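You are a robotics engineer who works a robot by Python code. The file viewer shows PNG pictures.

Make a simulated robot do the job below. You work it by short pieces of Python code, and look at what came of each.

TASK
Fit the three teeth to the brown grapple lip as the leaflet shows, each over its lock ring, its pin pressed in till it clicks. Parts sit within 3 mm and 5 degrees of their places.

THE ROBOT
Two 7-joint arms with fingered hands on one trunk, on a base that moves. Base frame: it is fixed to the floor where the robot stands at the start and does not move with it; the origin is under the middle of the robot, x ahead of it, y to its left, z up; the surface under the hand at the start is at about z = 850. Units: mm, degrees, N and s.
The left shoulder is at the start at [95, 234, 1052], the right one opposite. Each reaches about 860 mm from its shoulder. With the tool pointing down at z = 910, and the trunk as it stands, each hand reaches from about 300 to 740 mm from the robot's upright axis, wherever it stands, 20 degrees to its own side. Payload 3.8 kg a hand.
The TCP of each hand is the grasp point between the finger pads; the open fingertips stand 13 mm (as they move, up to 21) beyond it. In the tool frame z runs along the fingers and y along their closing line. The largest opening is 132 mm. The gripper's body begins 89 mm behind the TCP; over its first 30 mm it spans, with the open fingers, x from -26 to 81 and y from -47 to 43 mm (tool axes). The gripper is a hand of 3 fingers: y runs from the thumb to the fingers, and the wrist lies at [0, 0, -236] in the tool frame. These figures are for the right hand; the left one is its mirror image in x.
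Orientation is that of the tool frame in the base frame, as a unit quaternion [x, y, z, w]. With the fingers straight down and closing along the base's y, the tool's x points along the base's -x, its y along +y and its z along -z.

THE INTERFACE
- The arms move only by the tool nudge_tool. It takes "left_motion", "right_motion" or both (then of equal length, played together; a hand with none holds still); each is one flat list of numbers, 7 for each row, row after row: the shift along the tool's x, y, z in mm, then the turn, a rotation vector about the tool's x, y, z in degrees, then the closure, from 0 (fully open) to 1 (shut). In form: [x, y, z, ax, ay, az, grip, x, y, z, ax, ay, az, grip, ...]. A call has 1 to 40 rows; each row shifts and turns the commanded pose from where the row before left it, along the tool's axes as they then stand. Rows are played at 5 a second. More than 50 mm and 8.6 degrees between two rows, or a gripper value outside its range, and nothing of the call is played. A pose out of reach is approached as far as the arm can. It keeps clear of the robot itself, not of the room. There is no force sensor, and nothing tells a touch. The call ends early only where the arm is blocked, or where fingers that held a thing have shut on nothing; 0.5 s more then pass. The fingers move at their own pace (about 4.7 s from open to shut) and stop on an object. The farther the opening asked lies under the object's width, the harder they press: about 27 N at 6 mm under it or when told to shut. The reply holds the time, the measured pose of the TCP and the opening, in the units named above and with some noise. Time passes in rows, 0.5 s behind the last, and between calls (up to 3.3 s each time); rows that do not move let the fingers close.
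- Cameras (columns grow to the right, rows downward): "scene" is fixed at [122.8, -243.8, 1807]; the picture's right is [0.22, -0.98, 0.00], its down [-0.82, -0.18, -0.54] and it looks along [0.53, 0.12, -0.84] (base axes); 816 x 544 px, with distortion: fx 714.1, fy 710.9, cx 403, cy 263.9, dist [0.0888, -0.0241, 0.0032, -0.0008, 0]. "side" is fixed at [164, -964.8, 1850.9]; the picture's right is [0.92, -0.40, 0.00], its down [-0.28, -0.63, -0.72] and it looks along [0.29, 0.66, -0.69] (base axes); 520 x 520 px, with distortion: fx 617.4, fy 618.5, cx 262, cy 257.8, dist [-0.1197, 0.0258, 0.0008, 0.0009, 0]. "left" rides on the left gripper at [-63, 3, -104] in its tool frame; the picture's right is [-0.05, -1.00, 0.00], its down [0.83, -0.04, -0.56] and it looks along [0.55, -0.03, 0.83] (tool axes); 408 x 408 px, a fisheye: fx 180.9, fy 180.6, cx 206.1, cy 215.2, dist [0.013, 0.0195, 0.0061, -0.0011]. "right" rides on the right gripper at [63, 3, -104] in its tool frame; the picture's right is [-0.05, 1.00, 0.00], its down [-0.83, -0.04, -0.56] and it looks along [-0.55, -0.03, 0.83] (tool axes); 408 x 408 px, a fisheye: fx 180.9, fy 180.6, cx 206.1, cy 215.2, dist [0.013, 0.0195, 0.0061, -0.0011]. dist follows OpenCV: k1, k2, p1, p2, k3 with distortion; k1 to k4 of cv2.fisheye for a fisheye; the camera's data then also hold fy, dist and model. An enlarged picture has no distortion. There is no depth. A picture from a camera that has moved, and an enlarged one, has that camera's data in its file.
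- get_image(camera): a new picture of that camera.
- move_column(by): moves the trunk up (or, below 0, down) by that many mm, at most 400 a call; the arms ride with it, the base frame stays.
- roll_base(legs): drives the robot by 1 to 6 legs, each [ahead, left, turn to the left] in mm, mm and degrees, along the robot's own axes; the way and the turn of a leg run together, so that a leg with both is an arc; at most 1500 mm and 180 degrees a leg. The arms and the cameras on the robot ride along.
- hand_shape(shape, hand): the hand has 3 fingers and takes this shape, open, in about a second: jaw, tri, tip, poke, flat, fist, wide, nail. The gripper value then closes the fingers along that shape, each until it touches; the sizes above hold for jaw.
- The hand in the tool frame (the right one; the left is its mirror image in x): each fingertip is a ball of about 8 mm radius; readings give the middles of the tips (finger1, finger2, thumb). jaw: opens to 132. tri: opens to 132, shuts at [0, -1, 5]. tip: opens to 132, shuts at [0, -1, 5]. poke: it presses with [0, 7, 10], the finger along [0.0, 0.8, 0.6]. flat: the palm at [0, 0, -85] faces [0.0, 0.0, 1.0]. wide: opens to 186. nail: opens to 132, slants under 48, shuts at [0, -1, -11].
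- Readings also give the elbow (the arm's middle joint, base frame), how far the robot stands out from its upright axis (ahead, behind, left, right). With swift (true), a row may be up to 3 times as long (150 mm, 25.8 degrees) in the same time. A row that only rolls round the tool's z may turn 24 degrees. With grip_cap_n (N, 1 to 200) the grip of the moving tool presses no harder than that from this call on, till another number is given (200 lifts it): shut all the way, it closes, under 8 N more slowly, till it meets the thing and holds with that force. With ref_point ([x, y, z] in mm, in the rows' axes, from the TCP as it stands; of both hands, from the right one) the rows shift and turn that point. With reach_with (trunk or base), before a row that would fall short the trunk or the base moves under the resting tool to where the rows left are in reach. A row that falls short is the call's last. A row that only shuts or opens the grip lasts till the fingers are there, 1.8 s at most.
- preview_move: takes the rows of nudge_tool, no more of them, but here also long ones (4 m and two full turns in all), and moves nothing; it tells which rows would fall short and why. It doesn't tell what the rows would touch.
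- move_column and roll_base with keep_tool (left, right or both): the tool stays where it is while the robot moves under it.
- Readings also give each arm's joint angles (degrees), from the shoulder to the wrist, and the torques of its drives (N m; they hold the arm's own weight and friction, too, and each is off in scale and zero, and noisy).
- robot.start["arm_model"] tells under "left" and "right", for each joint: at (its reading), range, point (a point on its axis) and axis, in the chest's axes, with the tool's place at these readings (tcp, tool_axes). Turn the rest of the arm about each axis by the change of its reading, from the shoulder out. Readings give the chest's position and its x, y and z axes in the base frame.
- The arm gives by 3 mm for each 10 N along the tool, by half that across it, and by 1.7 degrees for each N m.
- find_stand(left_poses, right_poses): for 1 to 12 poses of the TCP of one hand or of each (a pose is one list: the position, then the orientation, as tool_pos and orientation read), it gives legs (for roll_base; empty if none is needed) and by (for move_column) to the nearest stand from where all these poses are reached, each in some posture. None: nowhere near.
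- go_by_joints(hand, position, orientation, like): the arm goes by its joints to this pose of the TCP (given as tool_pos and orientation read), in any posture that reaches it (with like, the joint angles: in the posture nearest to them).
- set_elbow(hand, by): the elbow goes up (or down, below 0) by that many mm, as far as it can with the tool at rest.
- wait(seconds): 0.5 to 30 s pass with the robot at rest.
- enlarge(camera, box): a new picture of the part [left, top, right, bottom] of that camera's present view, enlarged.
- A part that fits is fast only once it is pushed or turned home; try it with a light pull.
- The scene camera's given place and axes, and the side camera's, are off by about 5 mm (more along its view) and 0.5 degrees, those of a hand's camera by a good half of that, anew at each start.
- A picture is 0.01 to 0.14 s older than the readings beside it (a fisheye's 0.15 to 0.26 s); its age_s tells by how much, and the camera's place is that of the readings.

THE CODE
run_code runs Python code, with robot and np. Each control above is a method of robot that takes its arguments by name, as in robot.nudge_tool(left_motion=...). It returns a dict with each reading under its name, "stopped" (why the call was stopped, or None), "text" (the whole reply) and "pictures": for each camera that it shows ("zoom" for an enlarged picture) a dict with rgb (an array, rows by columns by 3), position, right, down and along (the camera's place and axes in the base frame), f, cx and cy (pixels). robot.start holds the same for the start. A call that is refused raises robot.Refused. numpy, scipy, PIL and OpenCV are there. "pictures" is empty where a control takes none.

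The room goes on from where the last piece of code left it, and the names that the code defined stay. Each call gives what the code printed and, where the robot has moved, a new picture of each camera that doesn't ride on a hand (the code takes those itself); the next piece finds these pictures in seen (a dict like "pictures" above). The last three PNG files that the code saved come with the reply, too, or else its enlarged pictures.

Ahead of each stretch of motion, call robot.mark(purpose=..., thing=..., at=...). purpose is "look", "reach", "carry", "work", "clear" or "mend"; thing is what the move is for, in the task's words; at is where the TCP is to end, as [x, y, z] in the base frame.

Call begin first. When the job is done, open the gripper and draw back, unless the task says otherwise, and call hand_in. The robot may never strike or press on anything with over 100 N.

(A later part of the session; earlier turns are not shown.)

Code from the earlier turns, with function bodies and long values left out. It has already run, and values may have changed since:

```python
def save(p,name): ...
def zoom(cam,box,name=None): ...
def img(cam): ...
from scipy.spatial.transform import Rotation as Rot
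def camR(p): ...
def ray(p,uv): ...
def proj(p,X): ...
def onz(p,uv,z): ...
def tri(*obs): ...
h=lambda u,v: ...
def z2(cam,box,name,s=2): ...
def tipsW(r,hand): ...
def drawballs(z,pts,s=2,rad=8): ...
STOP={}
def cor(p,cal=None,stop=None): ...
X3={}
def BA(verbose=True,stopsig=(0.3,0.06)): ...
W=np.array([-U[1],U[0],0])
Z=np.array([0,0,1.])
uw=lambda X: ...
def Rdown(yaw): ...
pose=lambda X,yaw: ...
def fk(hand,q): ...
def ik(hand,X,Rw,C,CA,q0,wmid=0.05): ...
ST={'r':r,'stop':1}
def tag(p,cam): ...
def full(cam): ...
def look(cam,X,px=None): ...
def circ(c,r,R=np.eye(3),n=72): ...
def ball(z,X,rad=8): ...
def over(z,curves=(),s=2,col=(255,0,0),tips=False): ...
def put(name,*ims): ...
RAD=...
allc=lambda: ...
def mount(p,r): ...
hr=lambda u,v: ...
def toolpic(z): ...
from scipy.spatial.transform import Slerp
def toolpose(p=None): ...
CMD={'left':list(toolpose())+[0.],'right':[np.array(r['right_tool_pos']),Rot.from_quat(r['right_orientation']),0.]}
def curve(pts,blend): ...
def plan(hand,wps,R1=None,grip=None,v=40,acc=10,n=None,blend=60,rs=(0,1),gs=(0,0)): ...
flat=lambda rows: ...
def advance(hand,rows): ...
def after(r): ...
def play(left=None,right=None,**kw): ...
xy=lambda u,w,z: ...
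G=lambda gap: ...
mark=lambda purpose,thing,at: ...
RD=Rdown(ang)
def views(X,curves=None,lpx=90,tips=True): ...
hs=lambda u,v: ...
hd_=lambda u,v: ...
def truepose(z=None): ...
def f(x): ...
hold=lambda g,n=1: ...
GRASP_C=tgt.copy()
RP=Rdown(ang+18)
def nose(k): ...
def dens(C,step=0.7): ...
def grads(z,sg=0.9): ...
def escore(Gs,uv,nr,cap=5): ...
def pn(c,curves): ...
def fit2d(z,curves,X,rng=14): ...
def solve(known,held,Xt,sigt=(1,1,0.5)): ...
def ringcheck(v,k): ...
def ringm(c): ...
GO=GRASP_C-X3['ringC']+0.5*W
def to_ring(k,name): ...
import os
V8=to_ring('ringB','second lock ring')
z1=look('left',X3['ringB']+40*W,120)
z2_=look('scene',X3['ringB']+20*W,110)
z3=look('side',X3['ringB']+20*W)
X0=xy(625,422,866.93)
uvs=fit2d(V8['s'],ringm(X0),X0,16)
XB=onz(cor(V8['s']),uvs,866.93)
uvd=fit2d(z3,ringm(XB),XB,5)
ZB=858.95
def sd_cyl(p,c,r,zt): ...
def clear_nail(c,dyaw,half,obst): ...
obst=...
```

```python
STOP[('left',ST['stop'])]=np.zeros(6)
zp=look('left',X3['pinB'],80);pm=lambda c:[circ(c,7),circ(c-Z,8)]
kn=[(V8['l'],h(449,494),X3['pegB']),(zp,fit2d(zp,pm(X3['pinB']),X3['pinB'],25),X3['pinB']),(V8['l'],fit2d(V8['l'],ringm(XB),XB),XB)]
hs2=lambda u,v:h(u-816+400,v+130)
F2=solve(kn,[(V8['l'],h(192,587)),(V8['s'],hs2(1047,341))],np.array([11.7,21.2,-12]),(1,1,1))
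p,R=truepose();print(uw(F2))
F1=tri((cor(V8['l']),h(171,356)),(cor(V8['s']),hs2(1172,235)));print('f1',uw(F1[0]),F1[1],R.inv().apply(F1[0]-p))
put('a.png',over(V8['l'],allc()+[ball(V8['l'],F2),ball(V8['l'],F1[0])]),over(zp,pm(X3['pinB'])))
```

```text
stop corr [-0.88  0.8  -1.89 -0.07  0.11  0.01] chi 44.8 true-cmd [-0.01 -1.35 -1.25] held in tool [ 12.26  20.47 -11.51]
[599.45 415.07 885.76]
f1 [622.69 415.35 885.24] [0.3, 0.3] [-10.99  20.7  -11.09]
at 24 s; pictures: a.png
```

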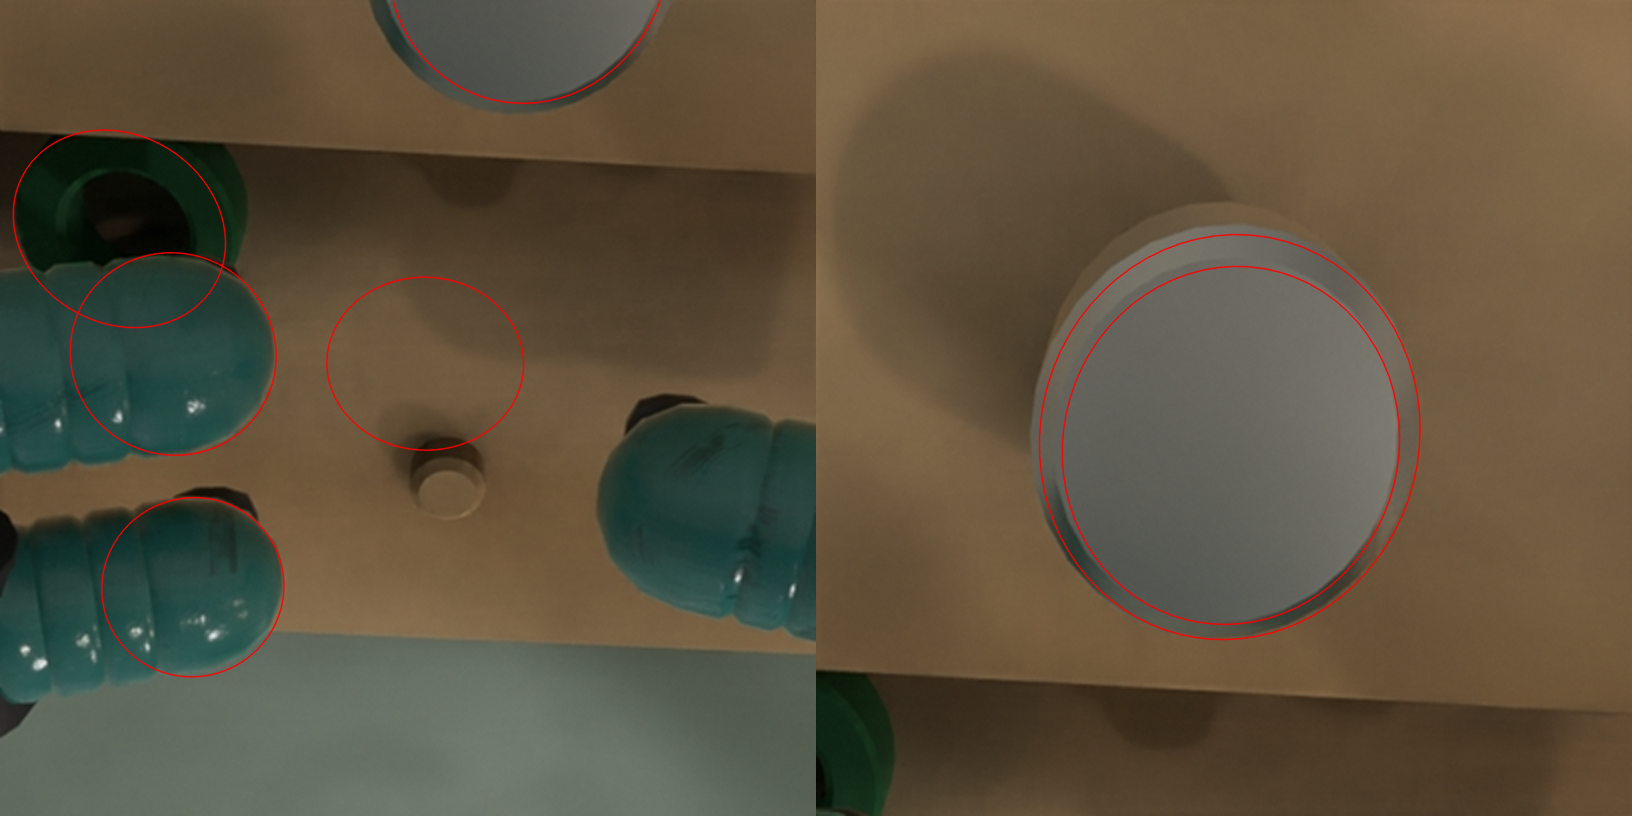

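```python
p0=CMD['left'][0];a=p0+xy(1.7,9.3,-11.4);b=a+xy(-13.5,-19,0)
mark("mend","second lock ring",b)
r1=plan('left',[a+7*Z,a],v=4,acc=2,blend=4);sv=list(CMD['left']);advance('left',r1)
r2=plan('left',[b],v=5,acc=2);CMD['left']=sv
r=play(np.vstack([r1,hold(sv[2]),r2]))
V9=views(xy(612,405,870),lpx=110,tips=False)
```

```text
stop 9 t 26.9 stopped None gap 26.4 tips [[-11.5, 22.3, -10.6], [11.7, 21.2, -10.9], [-0.1, -23.4, -12.1]]
 cmd uw [599.91 386.28 864.03] read-cmd [-0.59 -1.12 -0.83] cam-cmd [-1.17 -1.14 -0.77] rot [0.06 0.15 0.22]
 q [63.2, 112.0, -71.5, 124.0, -85.3, 59.8, -35.9] tau [5.45, 9.37, 4.21, -0.66, 0.01, -0.25, -0.07] elbow [ 426.  575. 1249.]
at 27 s; pictures: scene, side, a.png, b.png
```

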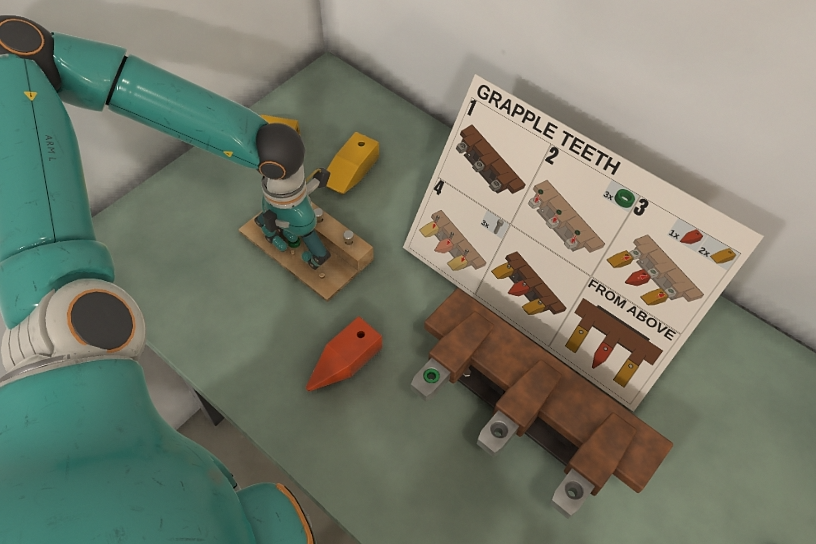

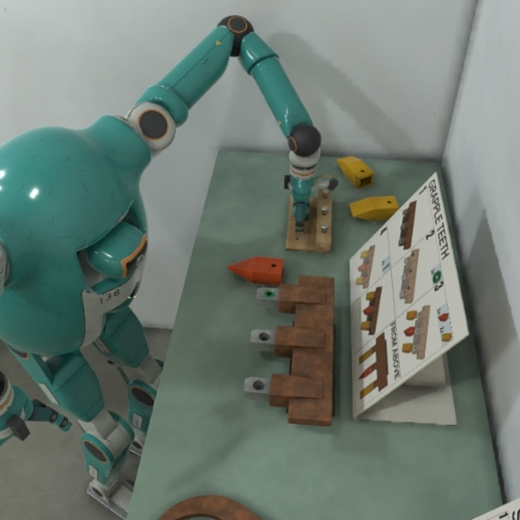

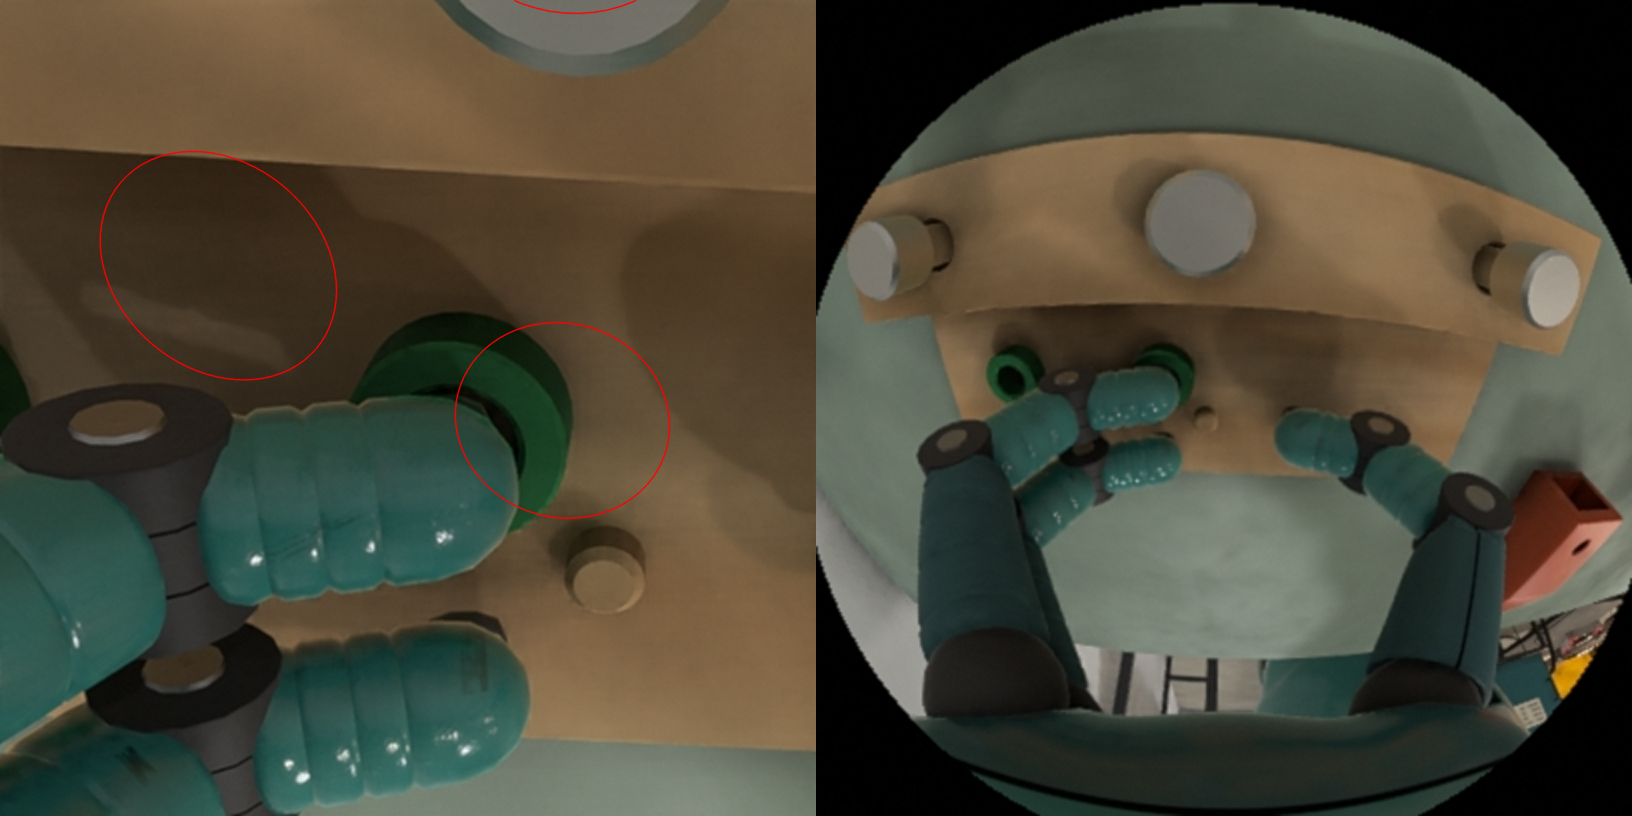

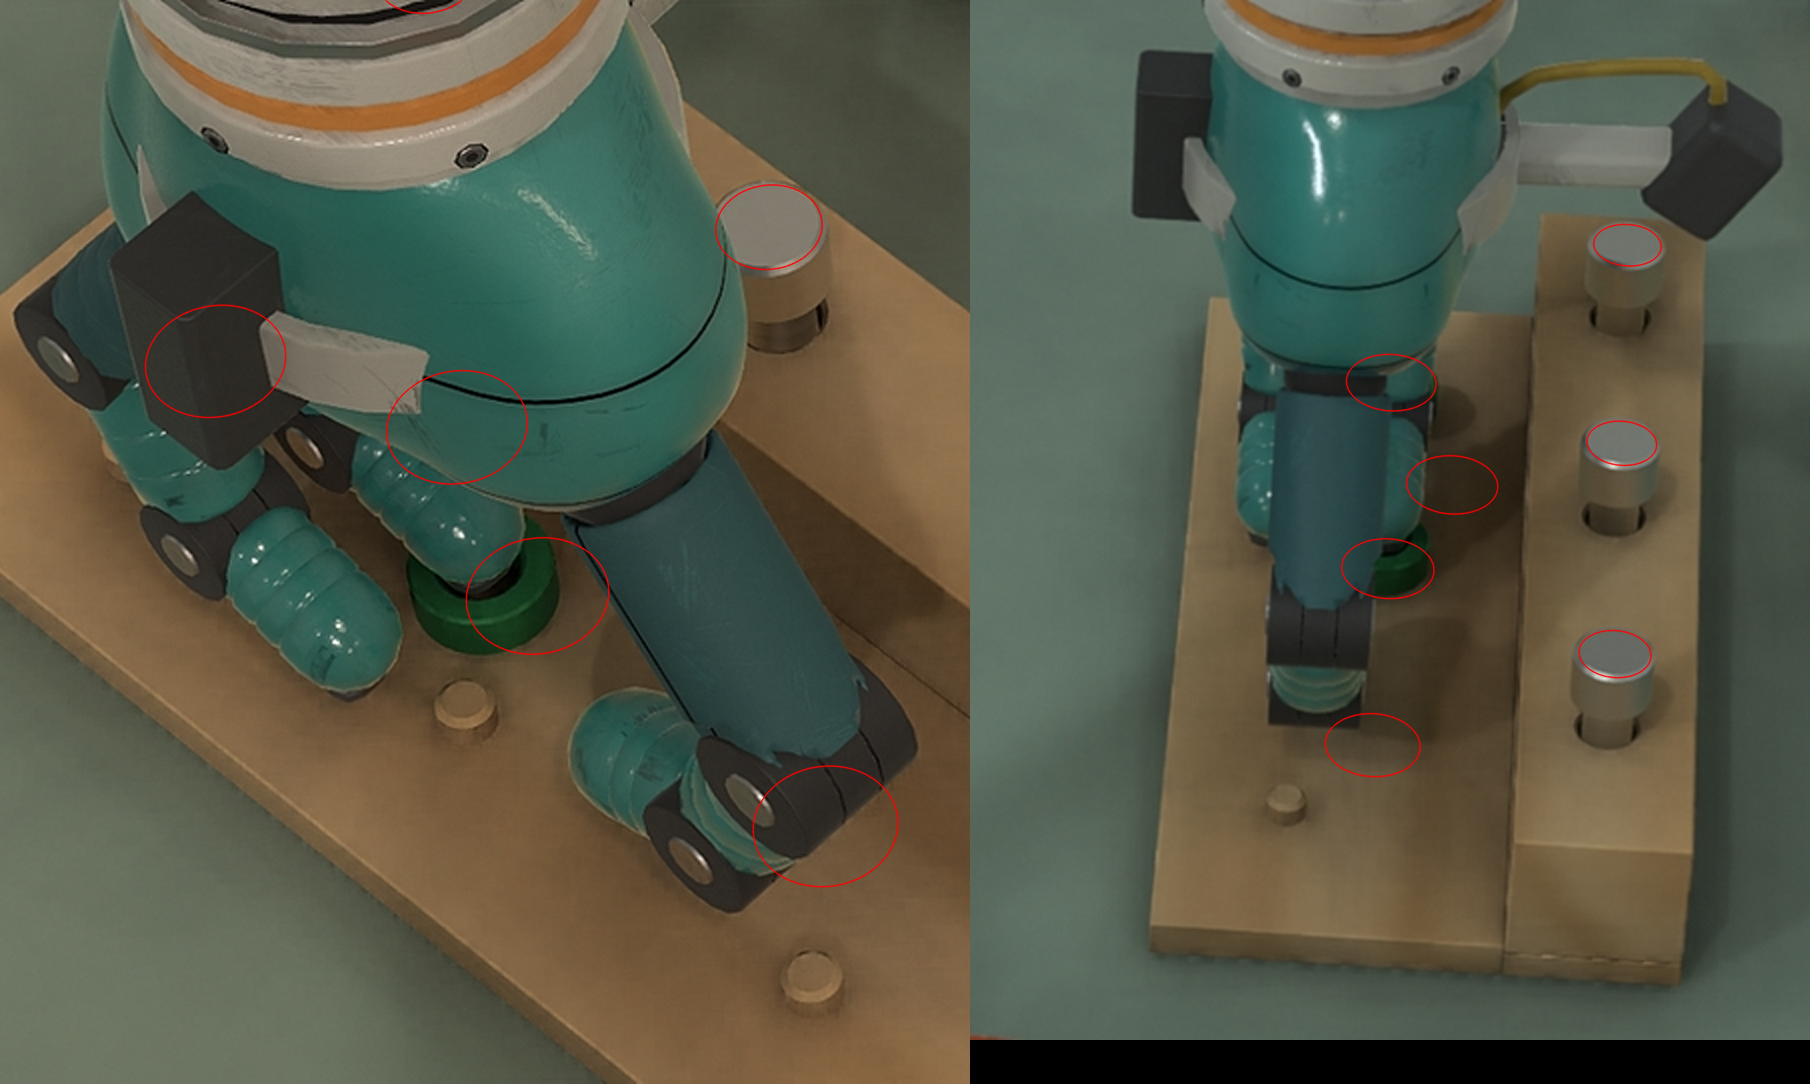

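```python
X0=xy(611,404,866.93)
X3['ringB']=onz(cor(V9['s']),fit2d(V9['s'],ringm(X0),X0,12),866.93);print(uw(X3['ringB']));RAD.pop('ringB2');RAD.pop('ringC')
tgt=X3['ringB']+GO+15*Z;p0=CMD['left'][0]
mark("reach","second lock ring",X3['ringB']+GO)
r=play(plan('left',[p0+11*Z,tgt],v=7,acc=3,blend=5))
def ringloc(k):
    c=X3[k];v=views(c+8*Z,lpx=110,tips=False)
    c=X3[k]=onz(cor(v['s']),fit2d(v['s'],ringm(c),c,10),866.93);print('ring',uw(c))
    solve([(v['l'],fit2d(v['l'],ringm(c),c),c)],[],None)
    p,R=truepose();print('ring in tool',R.inv().apply(c-p))
    put('a.png',over(v['l'],ringm(c)[:2]),over(v['s'],ringm(c)[:2])[130:950,400:1230]);os.remove('b.png');return v
V10=ringloc('ringB')
```

```text
[611.15 404.92 866.93]
stop 10 t 28.5 stopped None gap 26.4 tips [[-11.4, 20.8, -11.3], [11.7, 21.2, -10.9], [-0.1, -23.4, -12.1]]
 cmd uw [610.38 405.69 872.43] read-cmd [ 1.01 -1.91 -2.43] cam-cmd [ 0.3  -0.65 -1.2 ] rot [-0.17  0.2   0.24]
 q [62.8, 113.9, -71.4, 120.7, -81.9, 59.7, -41.8] tau [4.57, 10.31, 4.26, -1.05, -0.05, -0.18, -0.04] elbow [ 416.  580. 1254.]
ring [611.11 404.57 866.93]
stop corr [ 0.25 -0.11 -0.01 -0.   -0.01 -0.  ] chi 0.1 true-cmd [ 0.41 -0.91 -1.25] held in tool 
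ring in tool [-0.33 -0.2   4.25]
at 29 s; pictures: scene, side, a.png
```

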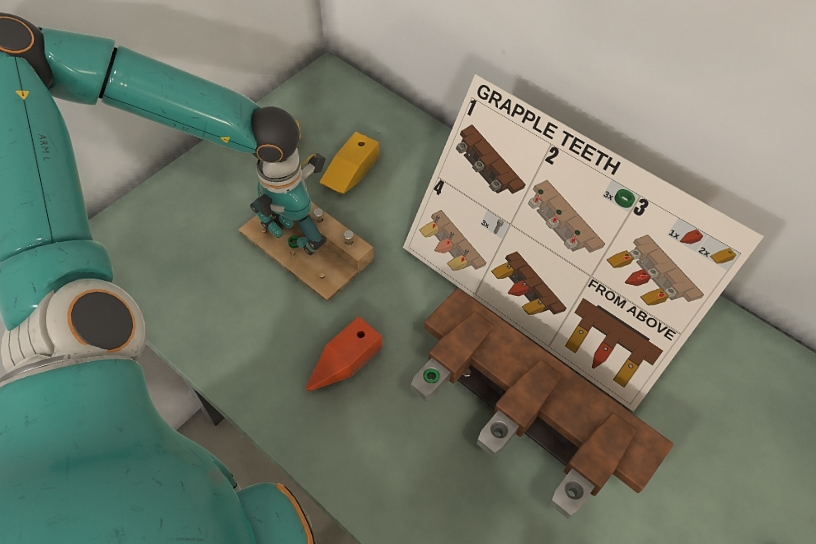

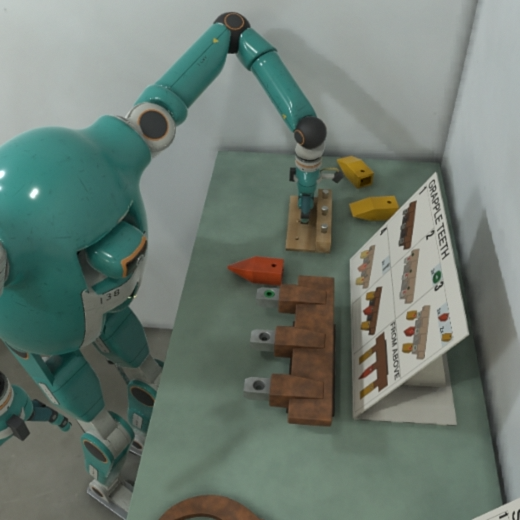

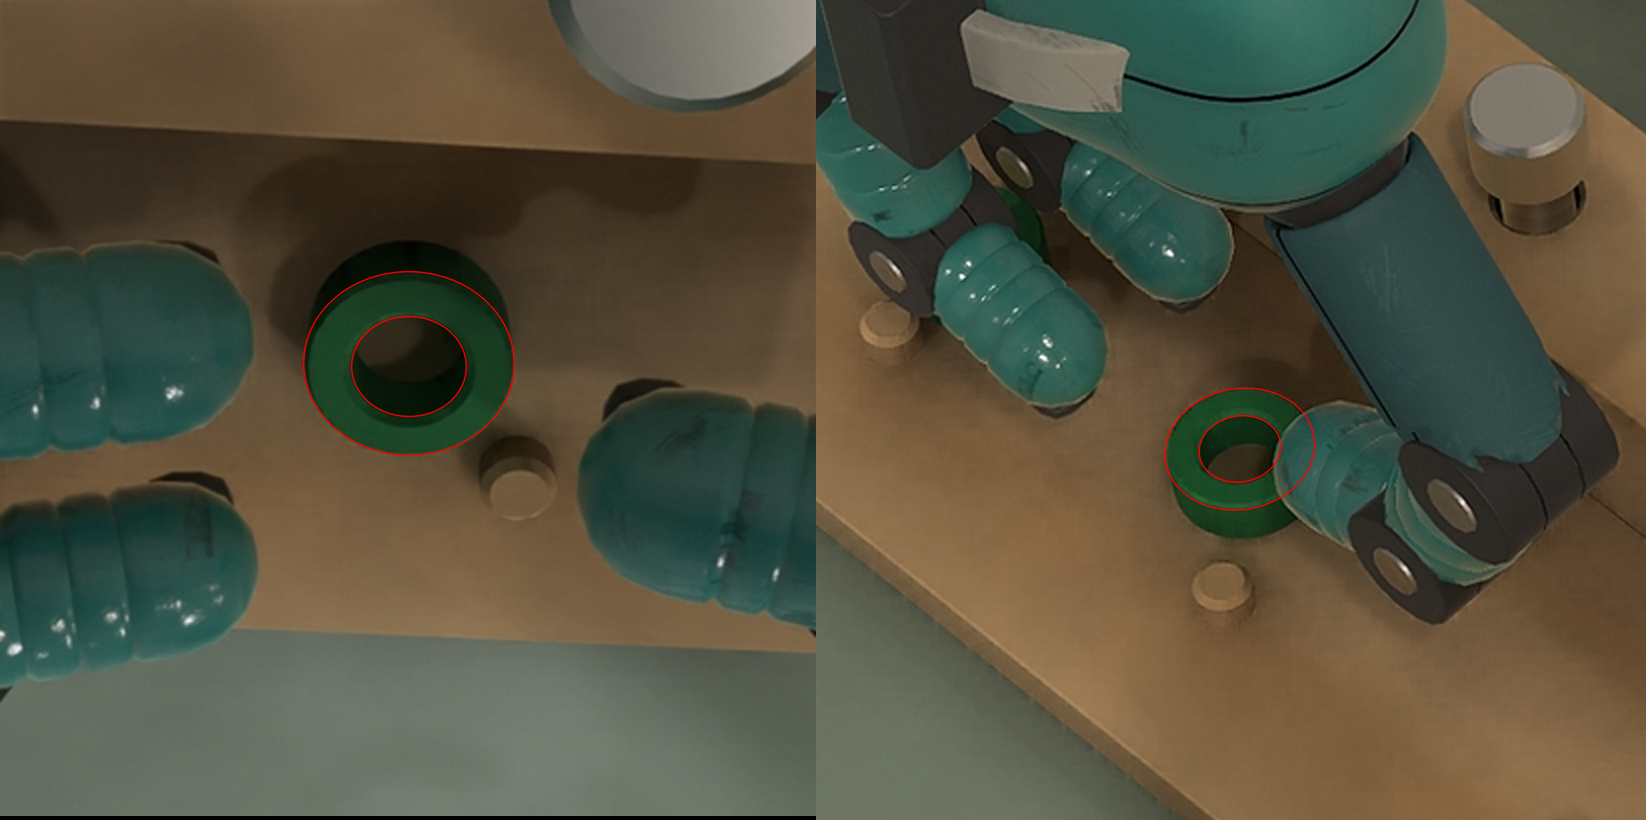

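```python
def seq(*steps):
    sv=list(CMD['left']);out=[]
    for s in steps:
        rows=s();advance('left',rows);out.append(rows)
    CMD['left']=sv;return np.vstack(out)
rel=lambda u,w,z,**k:(lambda:plan('left',[CMD['left'][0]+xy(u,w,z)],**k))
r=play(seq(rel(0.55,-0.5,-15.3,v=6,acc=3),lambda:hold(1)),grip_cap_n=5)
if 8<r['left_finger_gap']<14:
    mark("carry","second lock ring",X3['n2hole']-3*Z)
    r=play(plan('left',[CMD['left'][0]+30*Z],v=8,acc=5))
V11=views(truepose()[0]+10*Z,lpx=90,tips=False)
```

```text
stop 11 t 31.1 stopped None gap 12.2 tips [[-11.8, 12.6, -10.7], [12.0, 13.3, -11.1], [0.6, -15.0, -13.2]]
 cmd uw [610.93 405.19 857.13] read-cmd [-1.8  -1.06 -3.73] cam-cmd [ 0.45 -0.47 -1.74] rot [0.05 0.18 0.18]
 q [61.5, 112.3, -72.2, 120.2, -83.9, 58.0, -40.7] tau [4.93, 10.16, 4.37, -0.62, 0.01, -0.07, -0.06] elbow [ 424.  577. 1249.]
stop 12 t 32.5 stopped None gap 11.4 tips [[-11.8, 12.6, -10.7], [12.0, 13.3, -11.1], [0.6, -15.0, -13.2]]
 cmd uw [610.93 405.19 887.13] read-cmd [-0.46  0.03 -1.63] cam-cmd [-0.36 -0.83 -0.38] rot [-0.05  0.14  0.31]
 q [63.3, 115.3, -69.7, 121.1, -80.1, 61.5, -42.5] tau [5.19, 10.21, 4.53, -1.05, -0.01, -0.08, -0.08] elbow [ 414.  581. 1259.]
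at 33 s; pictures: scene, side, a.png, b.png
```

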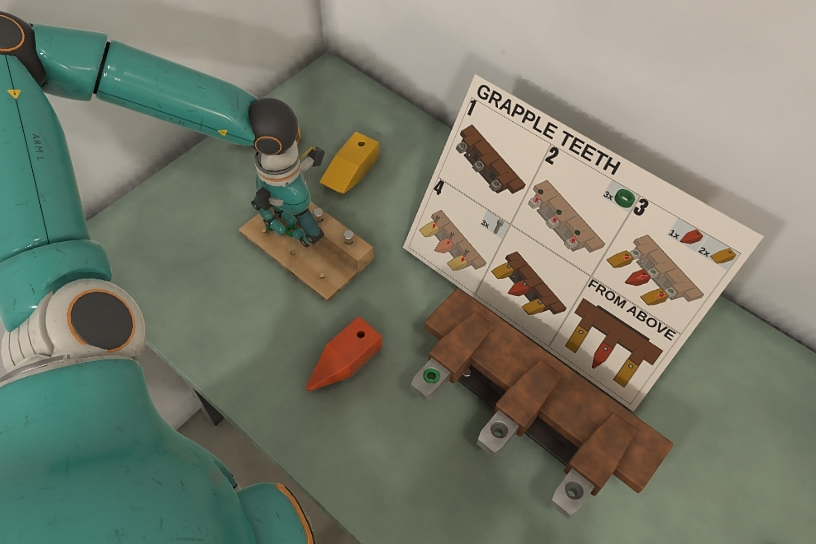

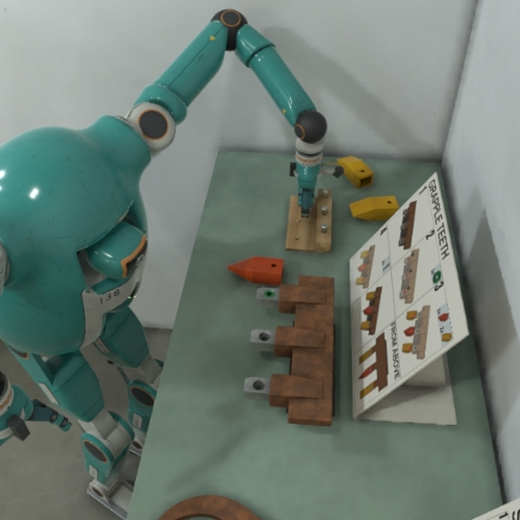

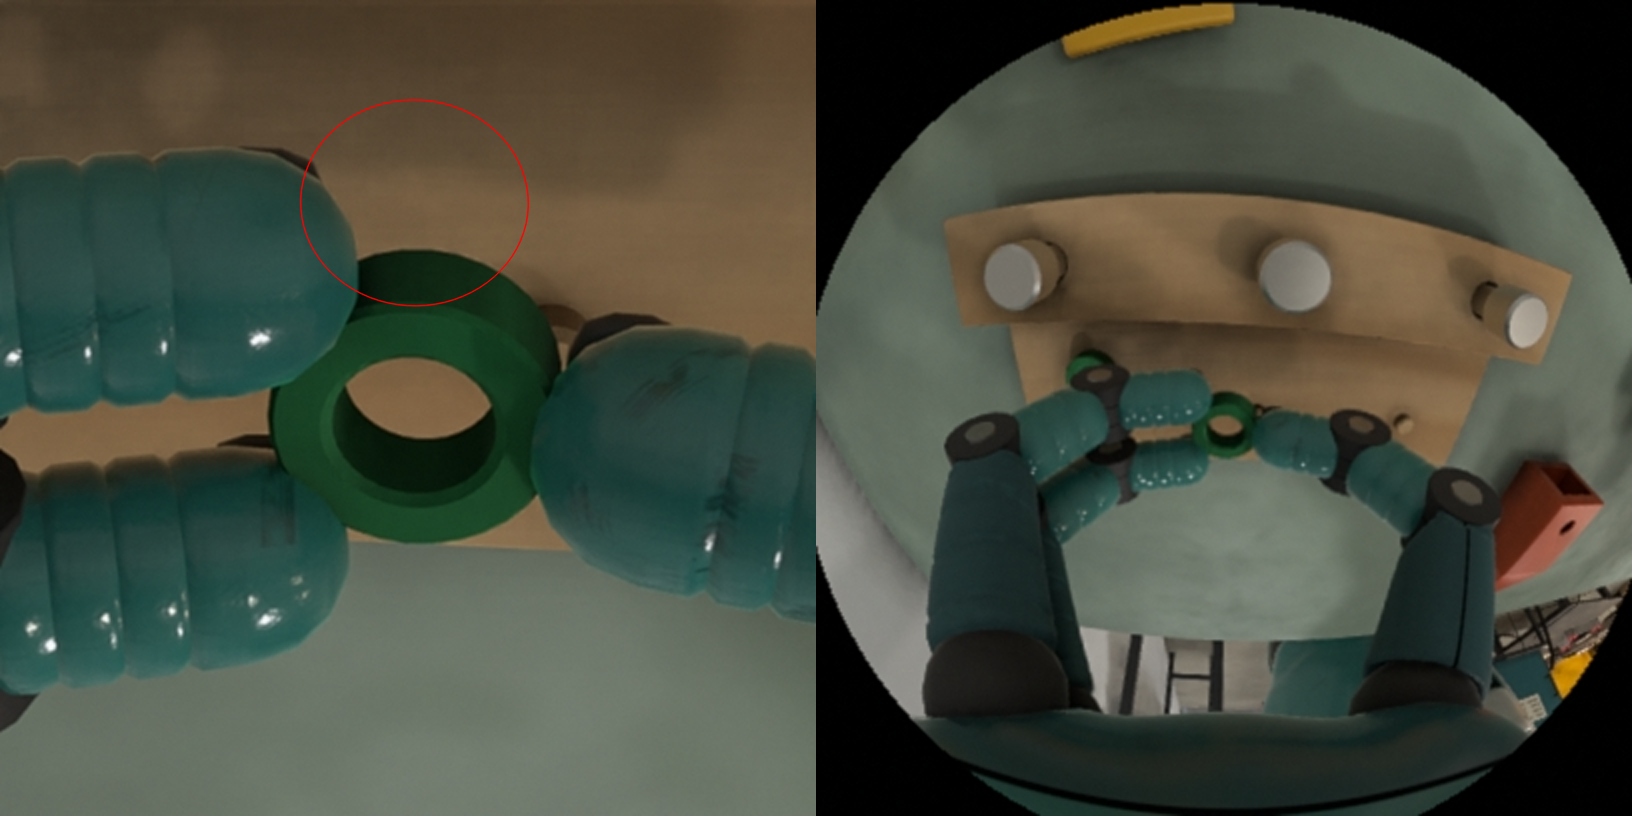

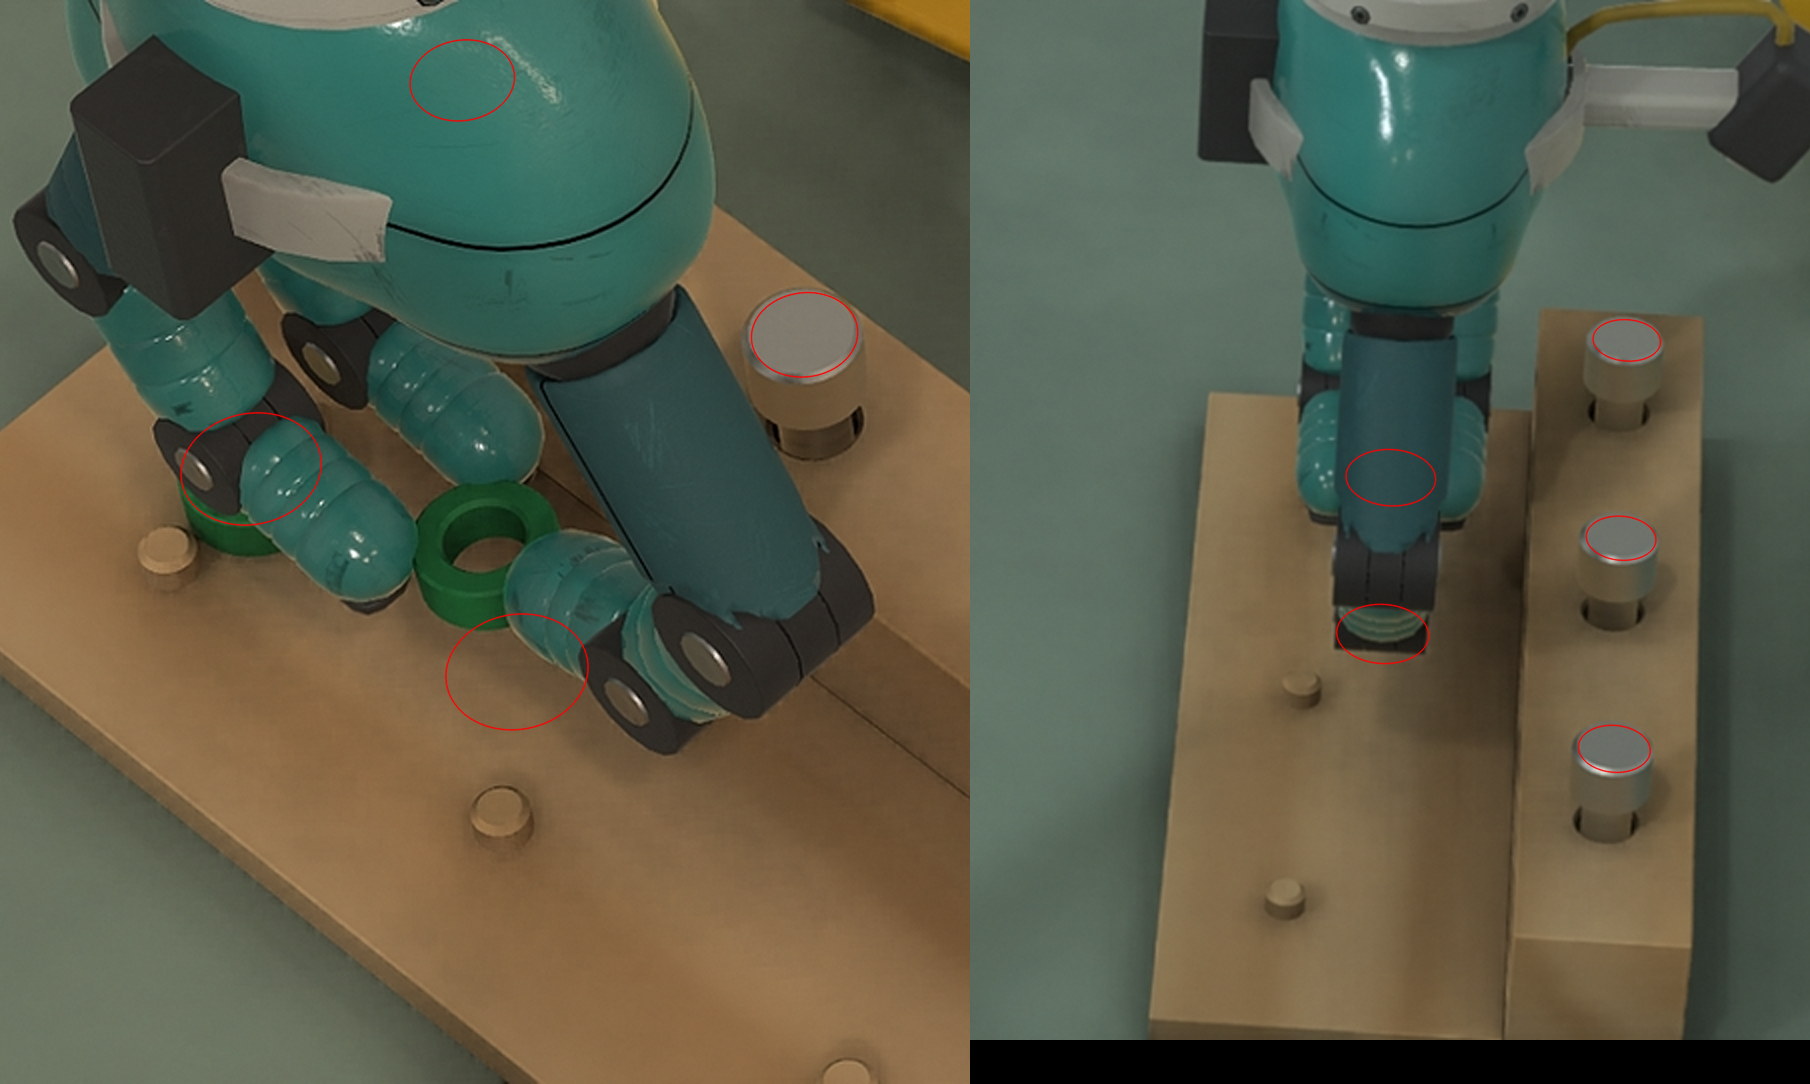

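```python
def plan(hand,wps,R1=None,grip=None,v=40,acc=10,n=None,blend=60,rs=(0,1),gs=(0,0),dec=None):
    p0,R0,g0=CMD[hand];R1=R0 if R1 is None else R1;g1=g0 if grip is None else grip;dec=dec or acc
    C,s=curve([p0]+list(wps),blend);Lg=s[-1];sl=Slerp([0,1],Rot.concatenate([R0,R1]));A=np.degrees((R0.inv()*R1).magnitude())
    N=n or 1
    while True:
        i=np.arange(N);w=np.minimum(v,np.minimum(acc*(i+0.7),dec*(N-i-0.3)));f=np.cumsum(w)/w.sum()
        fr=np.clip((f-rs[0])/(rs[1]-rs[0]),0,1)
        if w.sum()>=Lg and np.diff(np.r_[0,fr]).max()*A<8: break
        N+=1
    rows=[];p,R=p0,R0
    for k in range(N):
        q=np.array([np.interp(f[k]*Lg,s,C[:,j]) for j in range(3)]);Rq=sl(min(1,fr[k]))
        fg=1 if gs[1]<=gs[0] and (k+1)/N>=gs[0] else (0 if gs[1]<=gs[0] else np.clip(((k+1)/N-gs[0])/(gs[1]-gs[0]),0,1))
        rows.append([*R.inv().apply(q-p),*np.degrees((R.inv()*Rq).as_rotvec()),g0+(g1-g0)*fg]);p,R=q,Rq
    return np.array(rows)
RT=onz(cor(toolpic(V11['l'])),h(413,422),-11.3);print(RT)
def carry_ring(k):
    tgt=X3[k+'hole']+(8+15)*Z-RP.apply(RT)-xy(0.1,-0.7,-1)
    rows=plan('left',[CMD['left'][0]+xy(-15,-40,100),tgt+xy(0,30,35),tgt],RP,v=38,acc=7,dec=4.5)
    print(len(rows),robot.preview_move(left_motion=flat(rows))['text'][:60]);play(rows)
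    v=views(X3[k+'hole']+8*Z,nose(k),lpx=100,tips=False);os.remove('b.png');return v,ringcheck(v,k)
V13,e=carry_ring('n2')
```

```text
[  0.06  -0.03 -11.3 ]
21 every row is in reach
left fingertips at the last pose, as n
stop 13 t 37.0 stopped None gap 11.0 tips [[-11.6, 12.0, -10.4], [11.8, 12.0, -10.1], [-0.3, -17.0, -11.4]]
 cmd uw [550.08 -37.1  951.4 ] read-cmd [ 0.38 -0.76 -2.1 ] cam-cmd [-0.12 -1.2  -0.88] rot [-0.08  0.28 -0.08]
 q [97.3, 41.4, -64.9, 100.4, -90.4, 96.2, 31.5] tau [16.25, 4.99, 5.54, 0.24, -0.14, -0.16, -0.03] elbow [ 591.  257. 1154.]
scene bias px [-0.8 -1.4]
stop corr [-1.64 -0.24 -0.72 -0.    0.09  0.04] chi 44.9 true-cmd [-0.19  0.72 -0.42] held in tool [  0.32  -0.97 -11.77]
ring top - recess [-0.19  0.44 24.05]
at 37 s; pictures: scene, side, a.png
```

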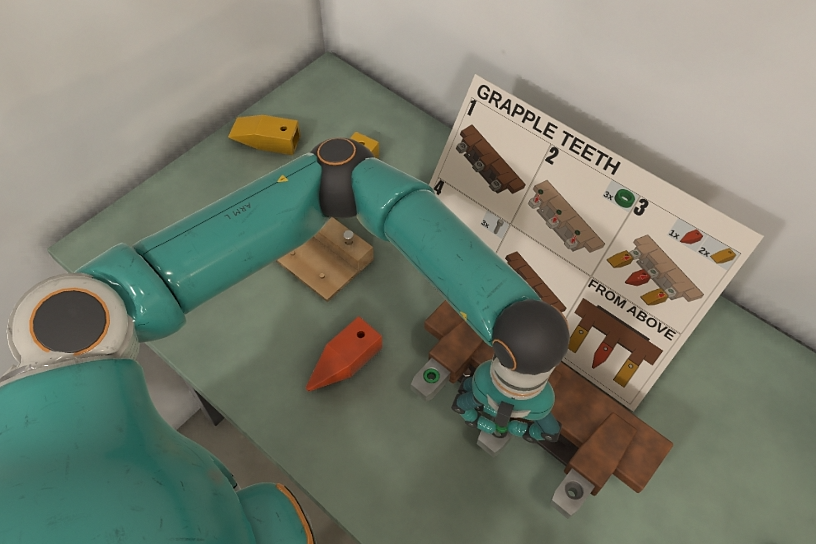

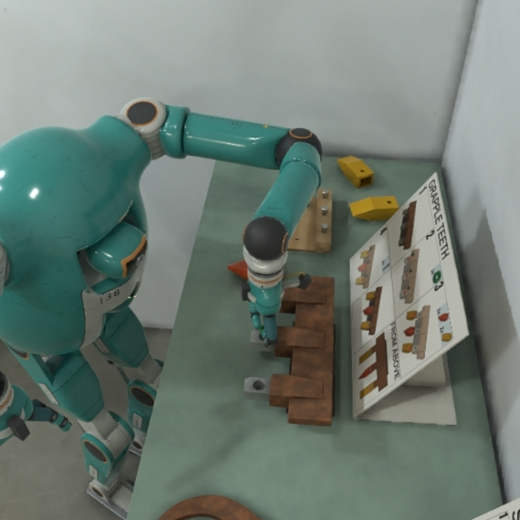

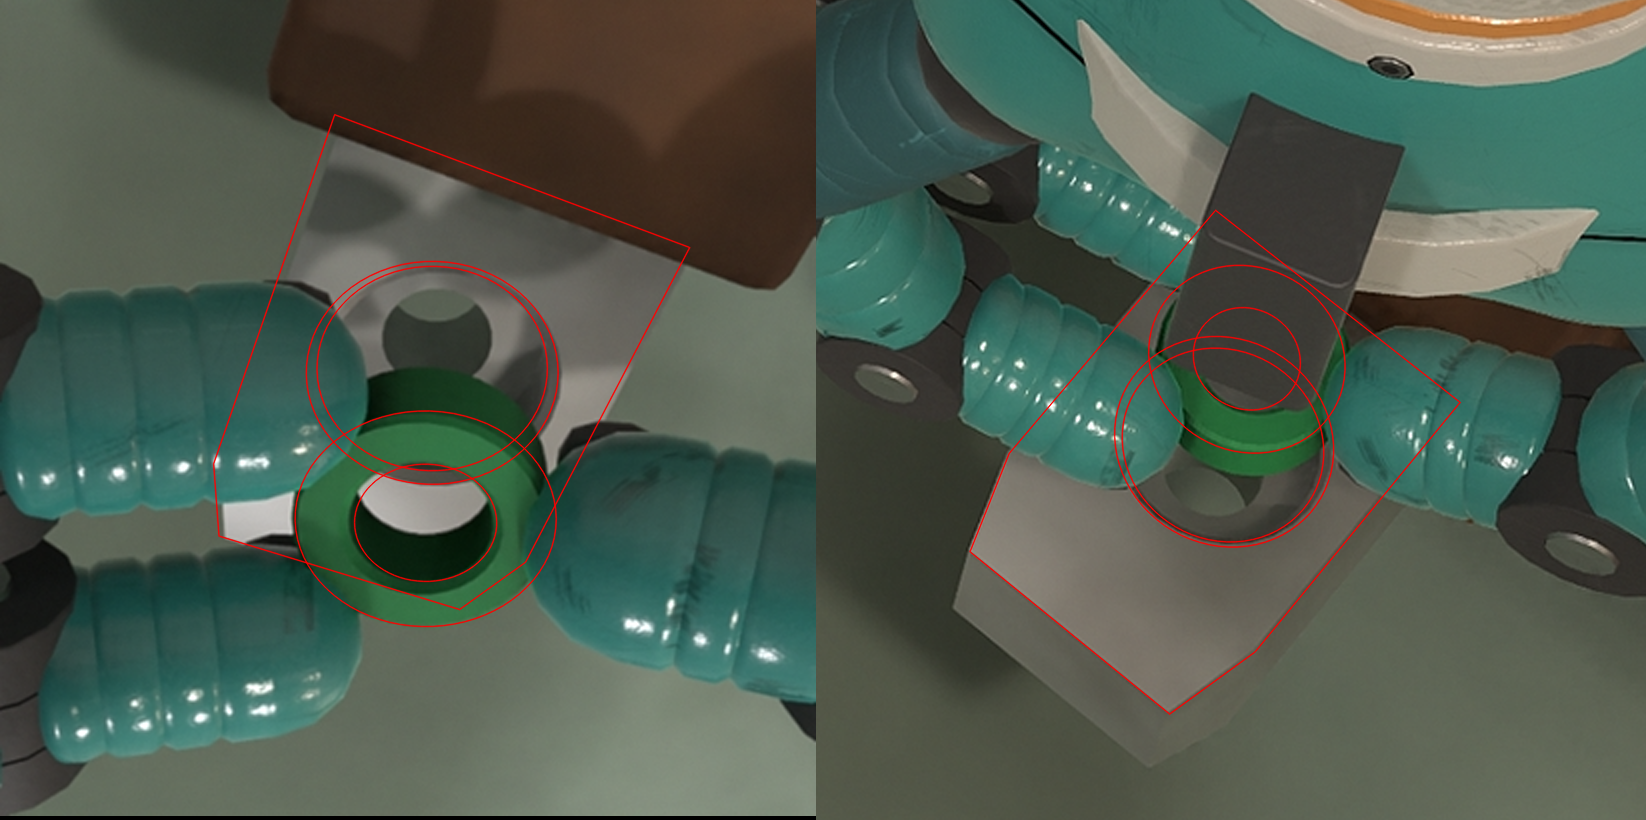

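```python
def lower_ring(k,e,zt=9.3):
    play(seq(rel(-e[0],-e[1],zt-e[2],v=5,acc=2.5,dec=1.5),lambda:hold(1)))
    v=views(X3[k+'hole']+4*Z,nose(k),lpx=100,tips=False);os.remove('b.png');return v,ringcheck(v,k)
V14,e=lower_ring('n2',e*[1,0.5,1])
```

```text
stop 14 t 38.6 stopped None gap 11.0 tips [[-11.6, 12.0, -10.4], [11.8, 12.0, -10.1], [-0.3, -17.0, -11.4]]
 cmd uw [550.27 -37.32 936.65] read-cmd [ 1.17 -2.28 -2.15] cam-cmd [-1.08 -0.86 -2.36] rot [-0.08  0.15  0.01]
 q [95.9, 41.0, -65.8, 100.5, -92.0, 94.9, 31.4] tau [15.64, 4.54, 5.66, 0.4, -0.02, -0.11, -0.05] elbow [ 589.  256. 1146.]
scene bias px [-0.4 -1.2]
stop corr [ 0.37 -0.19 -1.44 -0.   -0.01 -0.  ] chi 9.5 true-cmd [-0.03 -0.89 -1.27] held in tool [  0.13  -0.57 -12.04]
ring top - recess [ 0.2  -0.93  8.72]
at 39 s; pictures: scene, side, a.png
```

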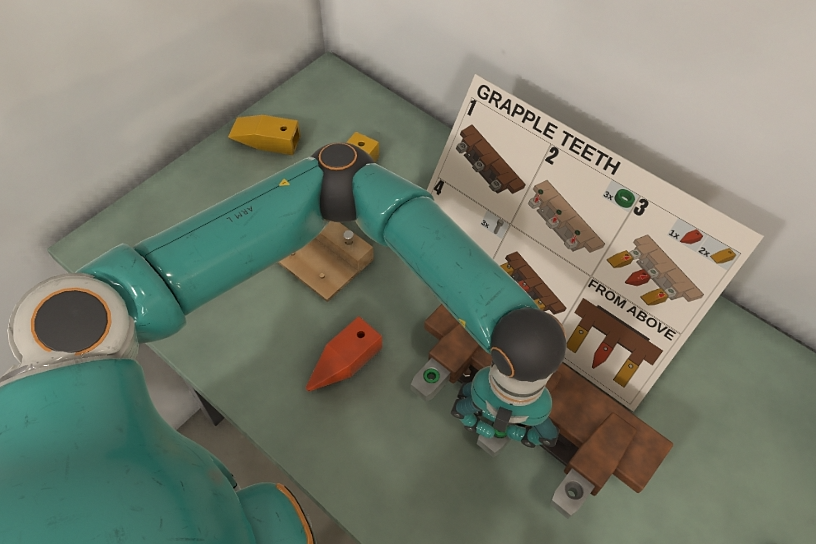

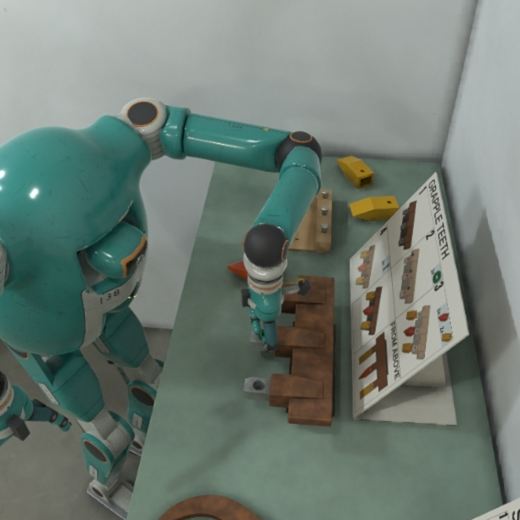

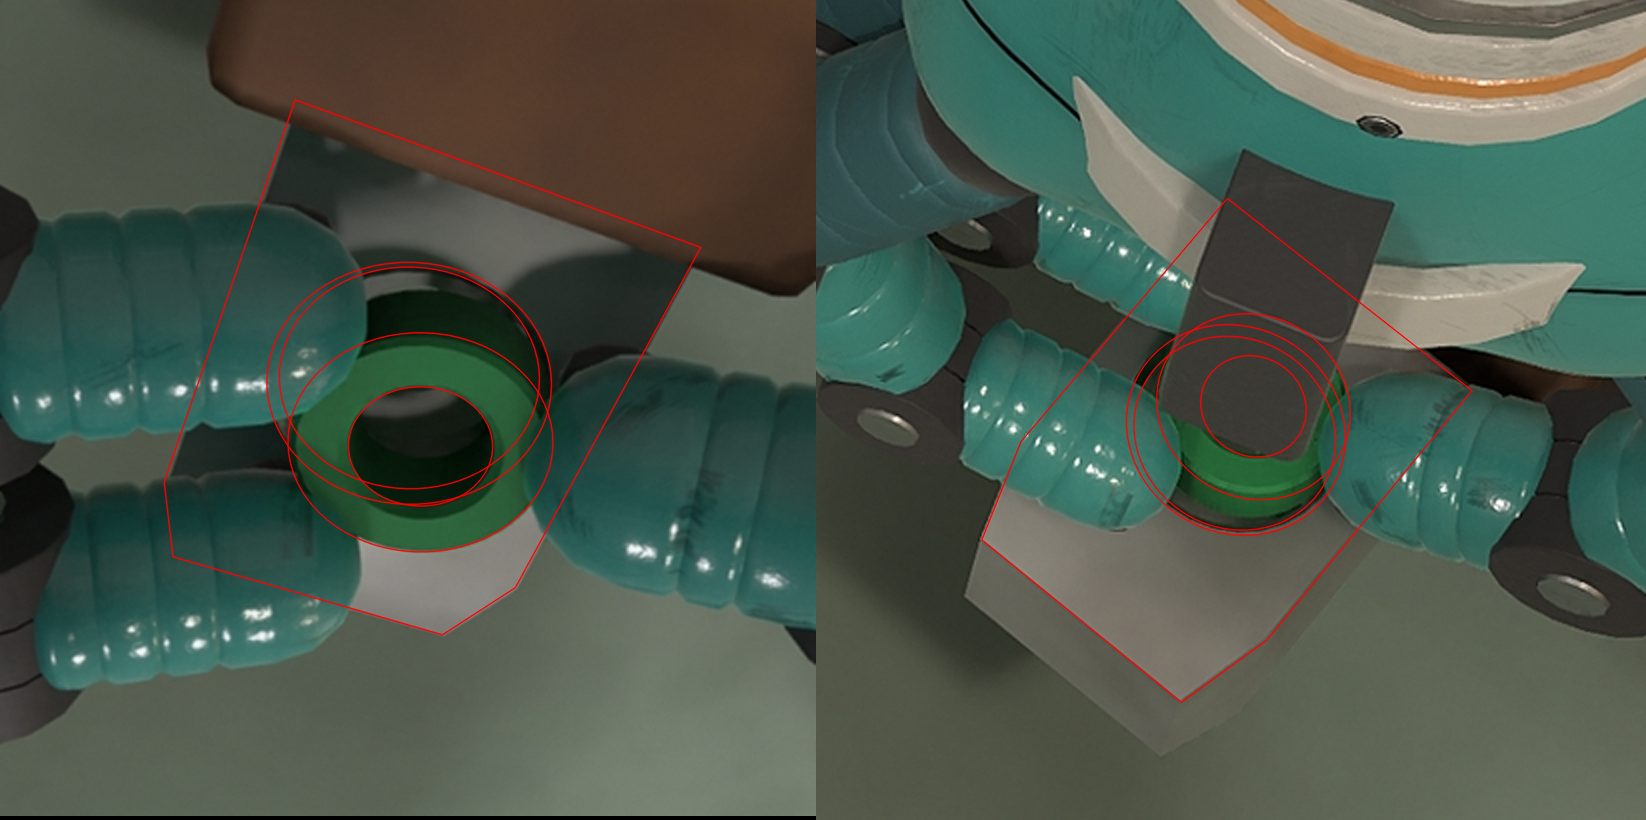

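```python
def finish_ring(k,e,dz=0):
    play(seq(rel(-e[0],-e[1],dz,v=2,acc=2),lambda:hold(1)))
    v=views(X3[k+'hole']+4*Z,nose(k),lpx=100,tips=False);e=ringcheck(v,k);os.replace('a.png','c.png')
    if np.hypot(*e[:2])<0.5:
        play(hold(G(19)));v=views(X3[k+'hole'],nose(k),lpx=100,tips=False)
    os.remove('b.png');return v,e
V15,e=finish_ring('n2',e)
```

```text
stop 15 t 39.2 stopped None gap 11.0 tips [[-11.6, 12.0, -10.4], [11.8, 12.0, -10.1], [-0.3, -17.0, -11.4]]
 cmd uw [550.08 -36.39 936.65] read-cmd [-0.76 -1.88 -3.15] cam-cmd [-1.08 -2.   -2.26] rot [-0.23  0.19 -0.1 ]
 q [95.8, 41.2, -65.8, 100.9, -91.9, 94.9, 31.7] tau [15.2, 5.28, 5.68, 0.63, -0.02, -0.11, 0.0] elbow [ 590.  259. 1144.]
scene bias px [-0.6 -1.6]
stop corr [-0.69 -0.58 -0.98 -0.01  0.01 -0.  ] chi 9.5 true-cmd [-0.35 -0.96 -1.78] held in tool [  0.3   -0.54 -11.82]
ring top - recess [-0.49 -0.07  7.98]
stop 16 t 40.1 stopped None gap 17.1 tips [[-12.2, 15.4, -10.9], [11.5, 16.8, -11.1], [0.1, -20.6, -12.0]]
 cmd uw [550.08 -36.39 936.65] read-cmd [-0.81 -1.79 -3.05] cam-cmd [-0.99 -1.95 -2.26] rot [-0.23  0.19 -0.09]
 q [95.8, 41.2, -65.8, 100.9, -91.9, 94.9, 31.7] tau [15.63, 4.61, 5.58, 0.29, -0.05, -0.09, -0.04] elbow [ 590.  259. 1144.]
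at 40 s; pictures: scene, side, c.png, a.png
```

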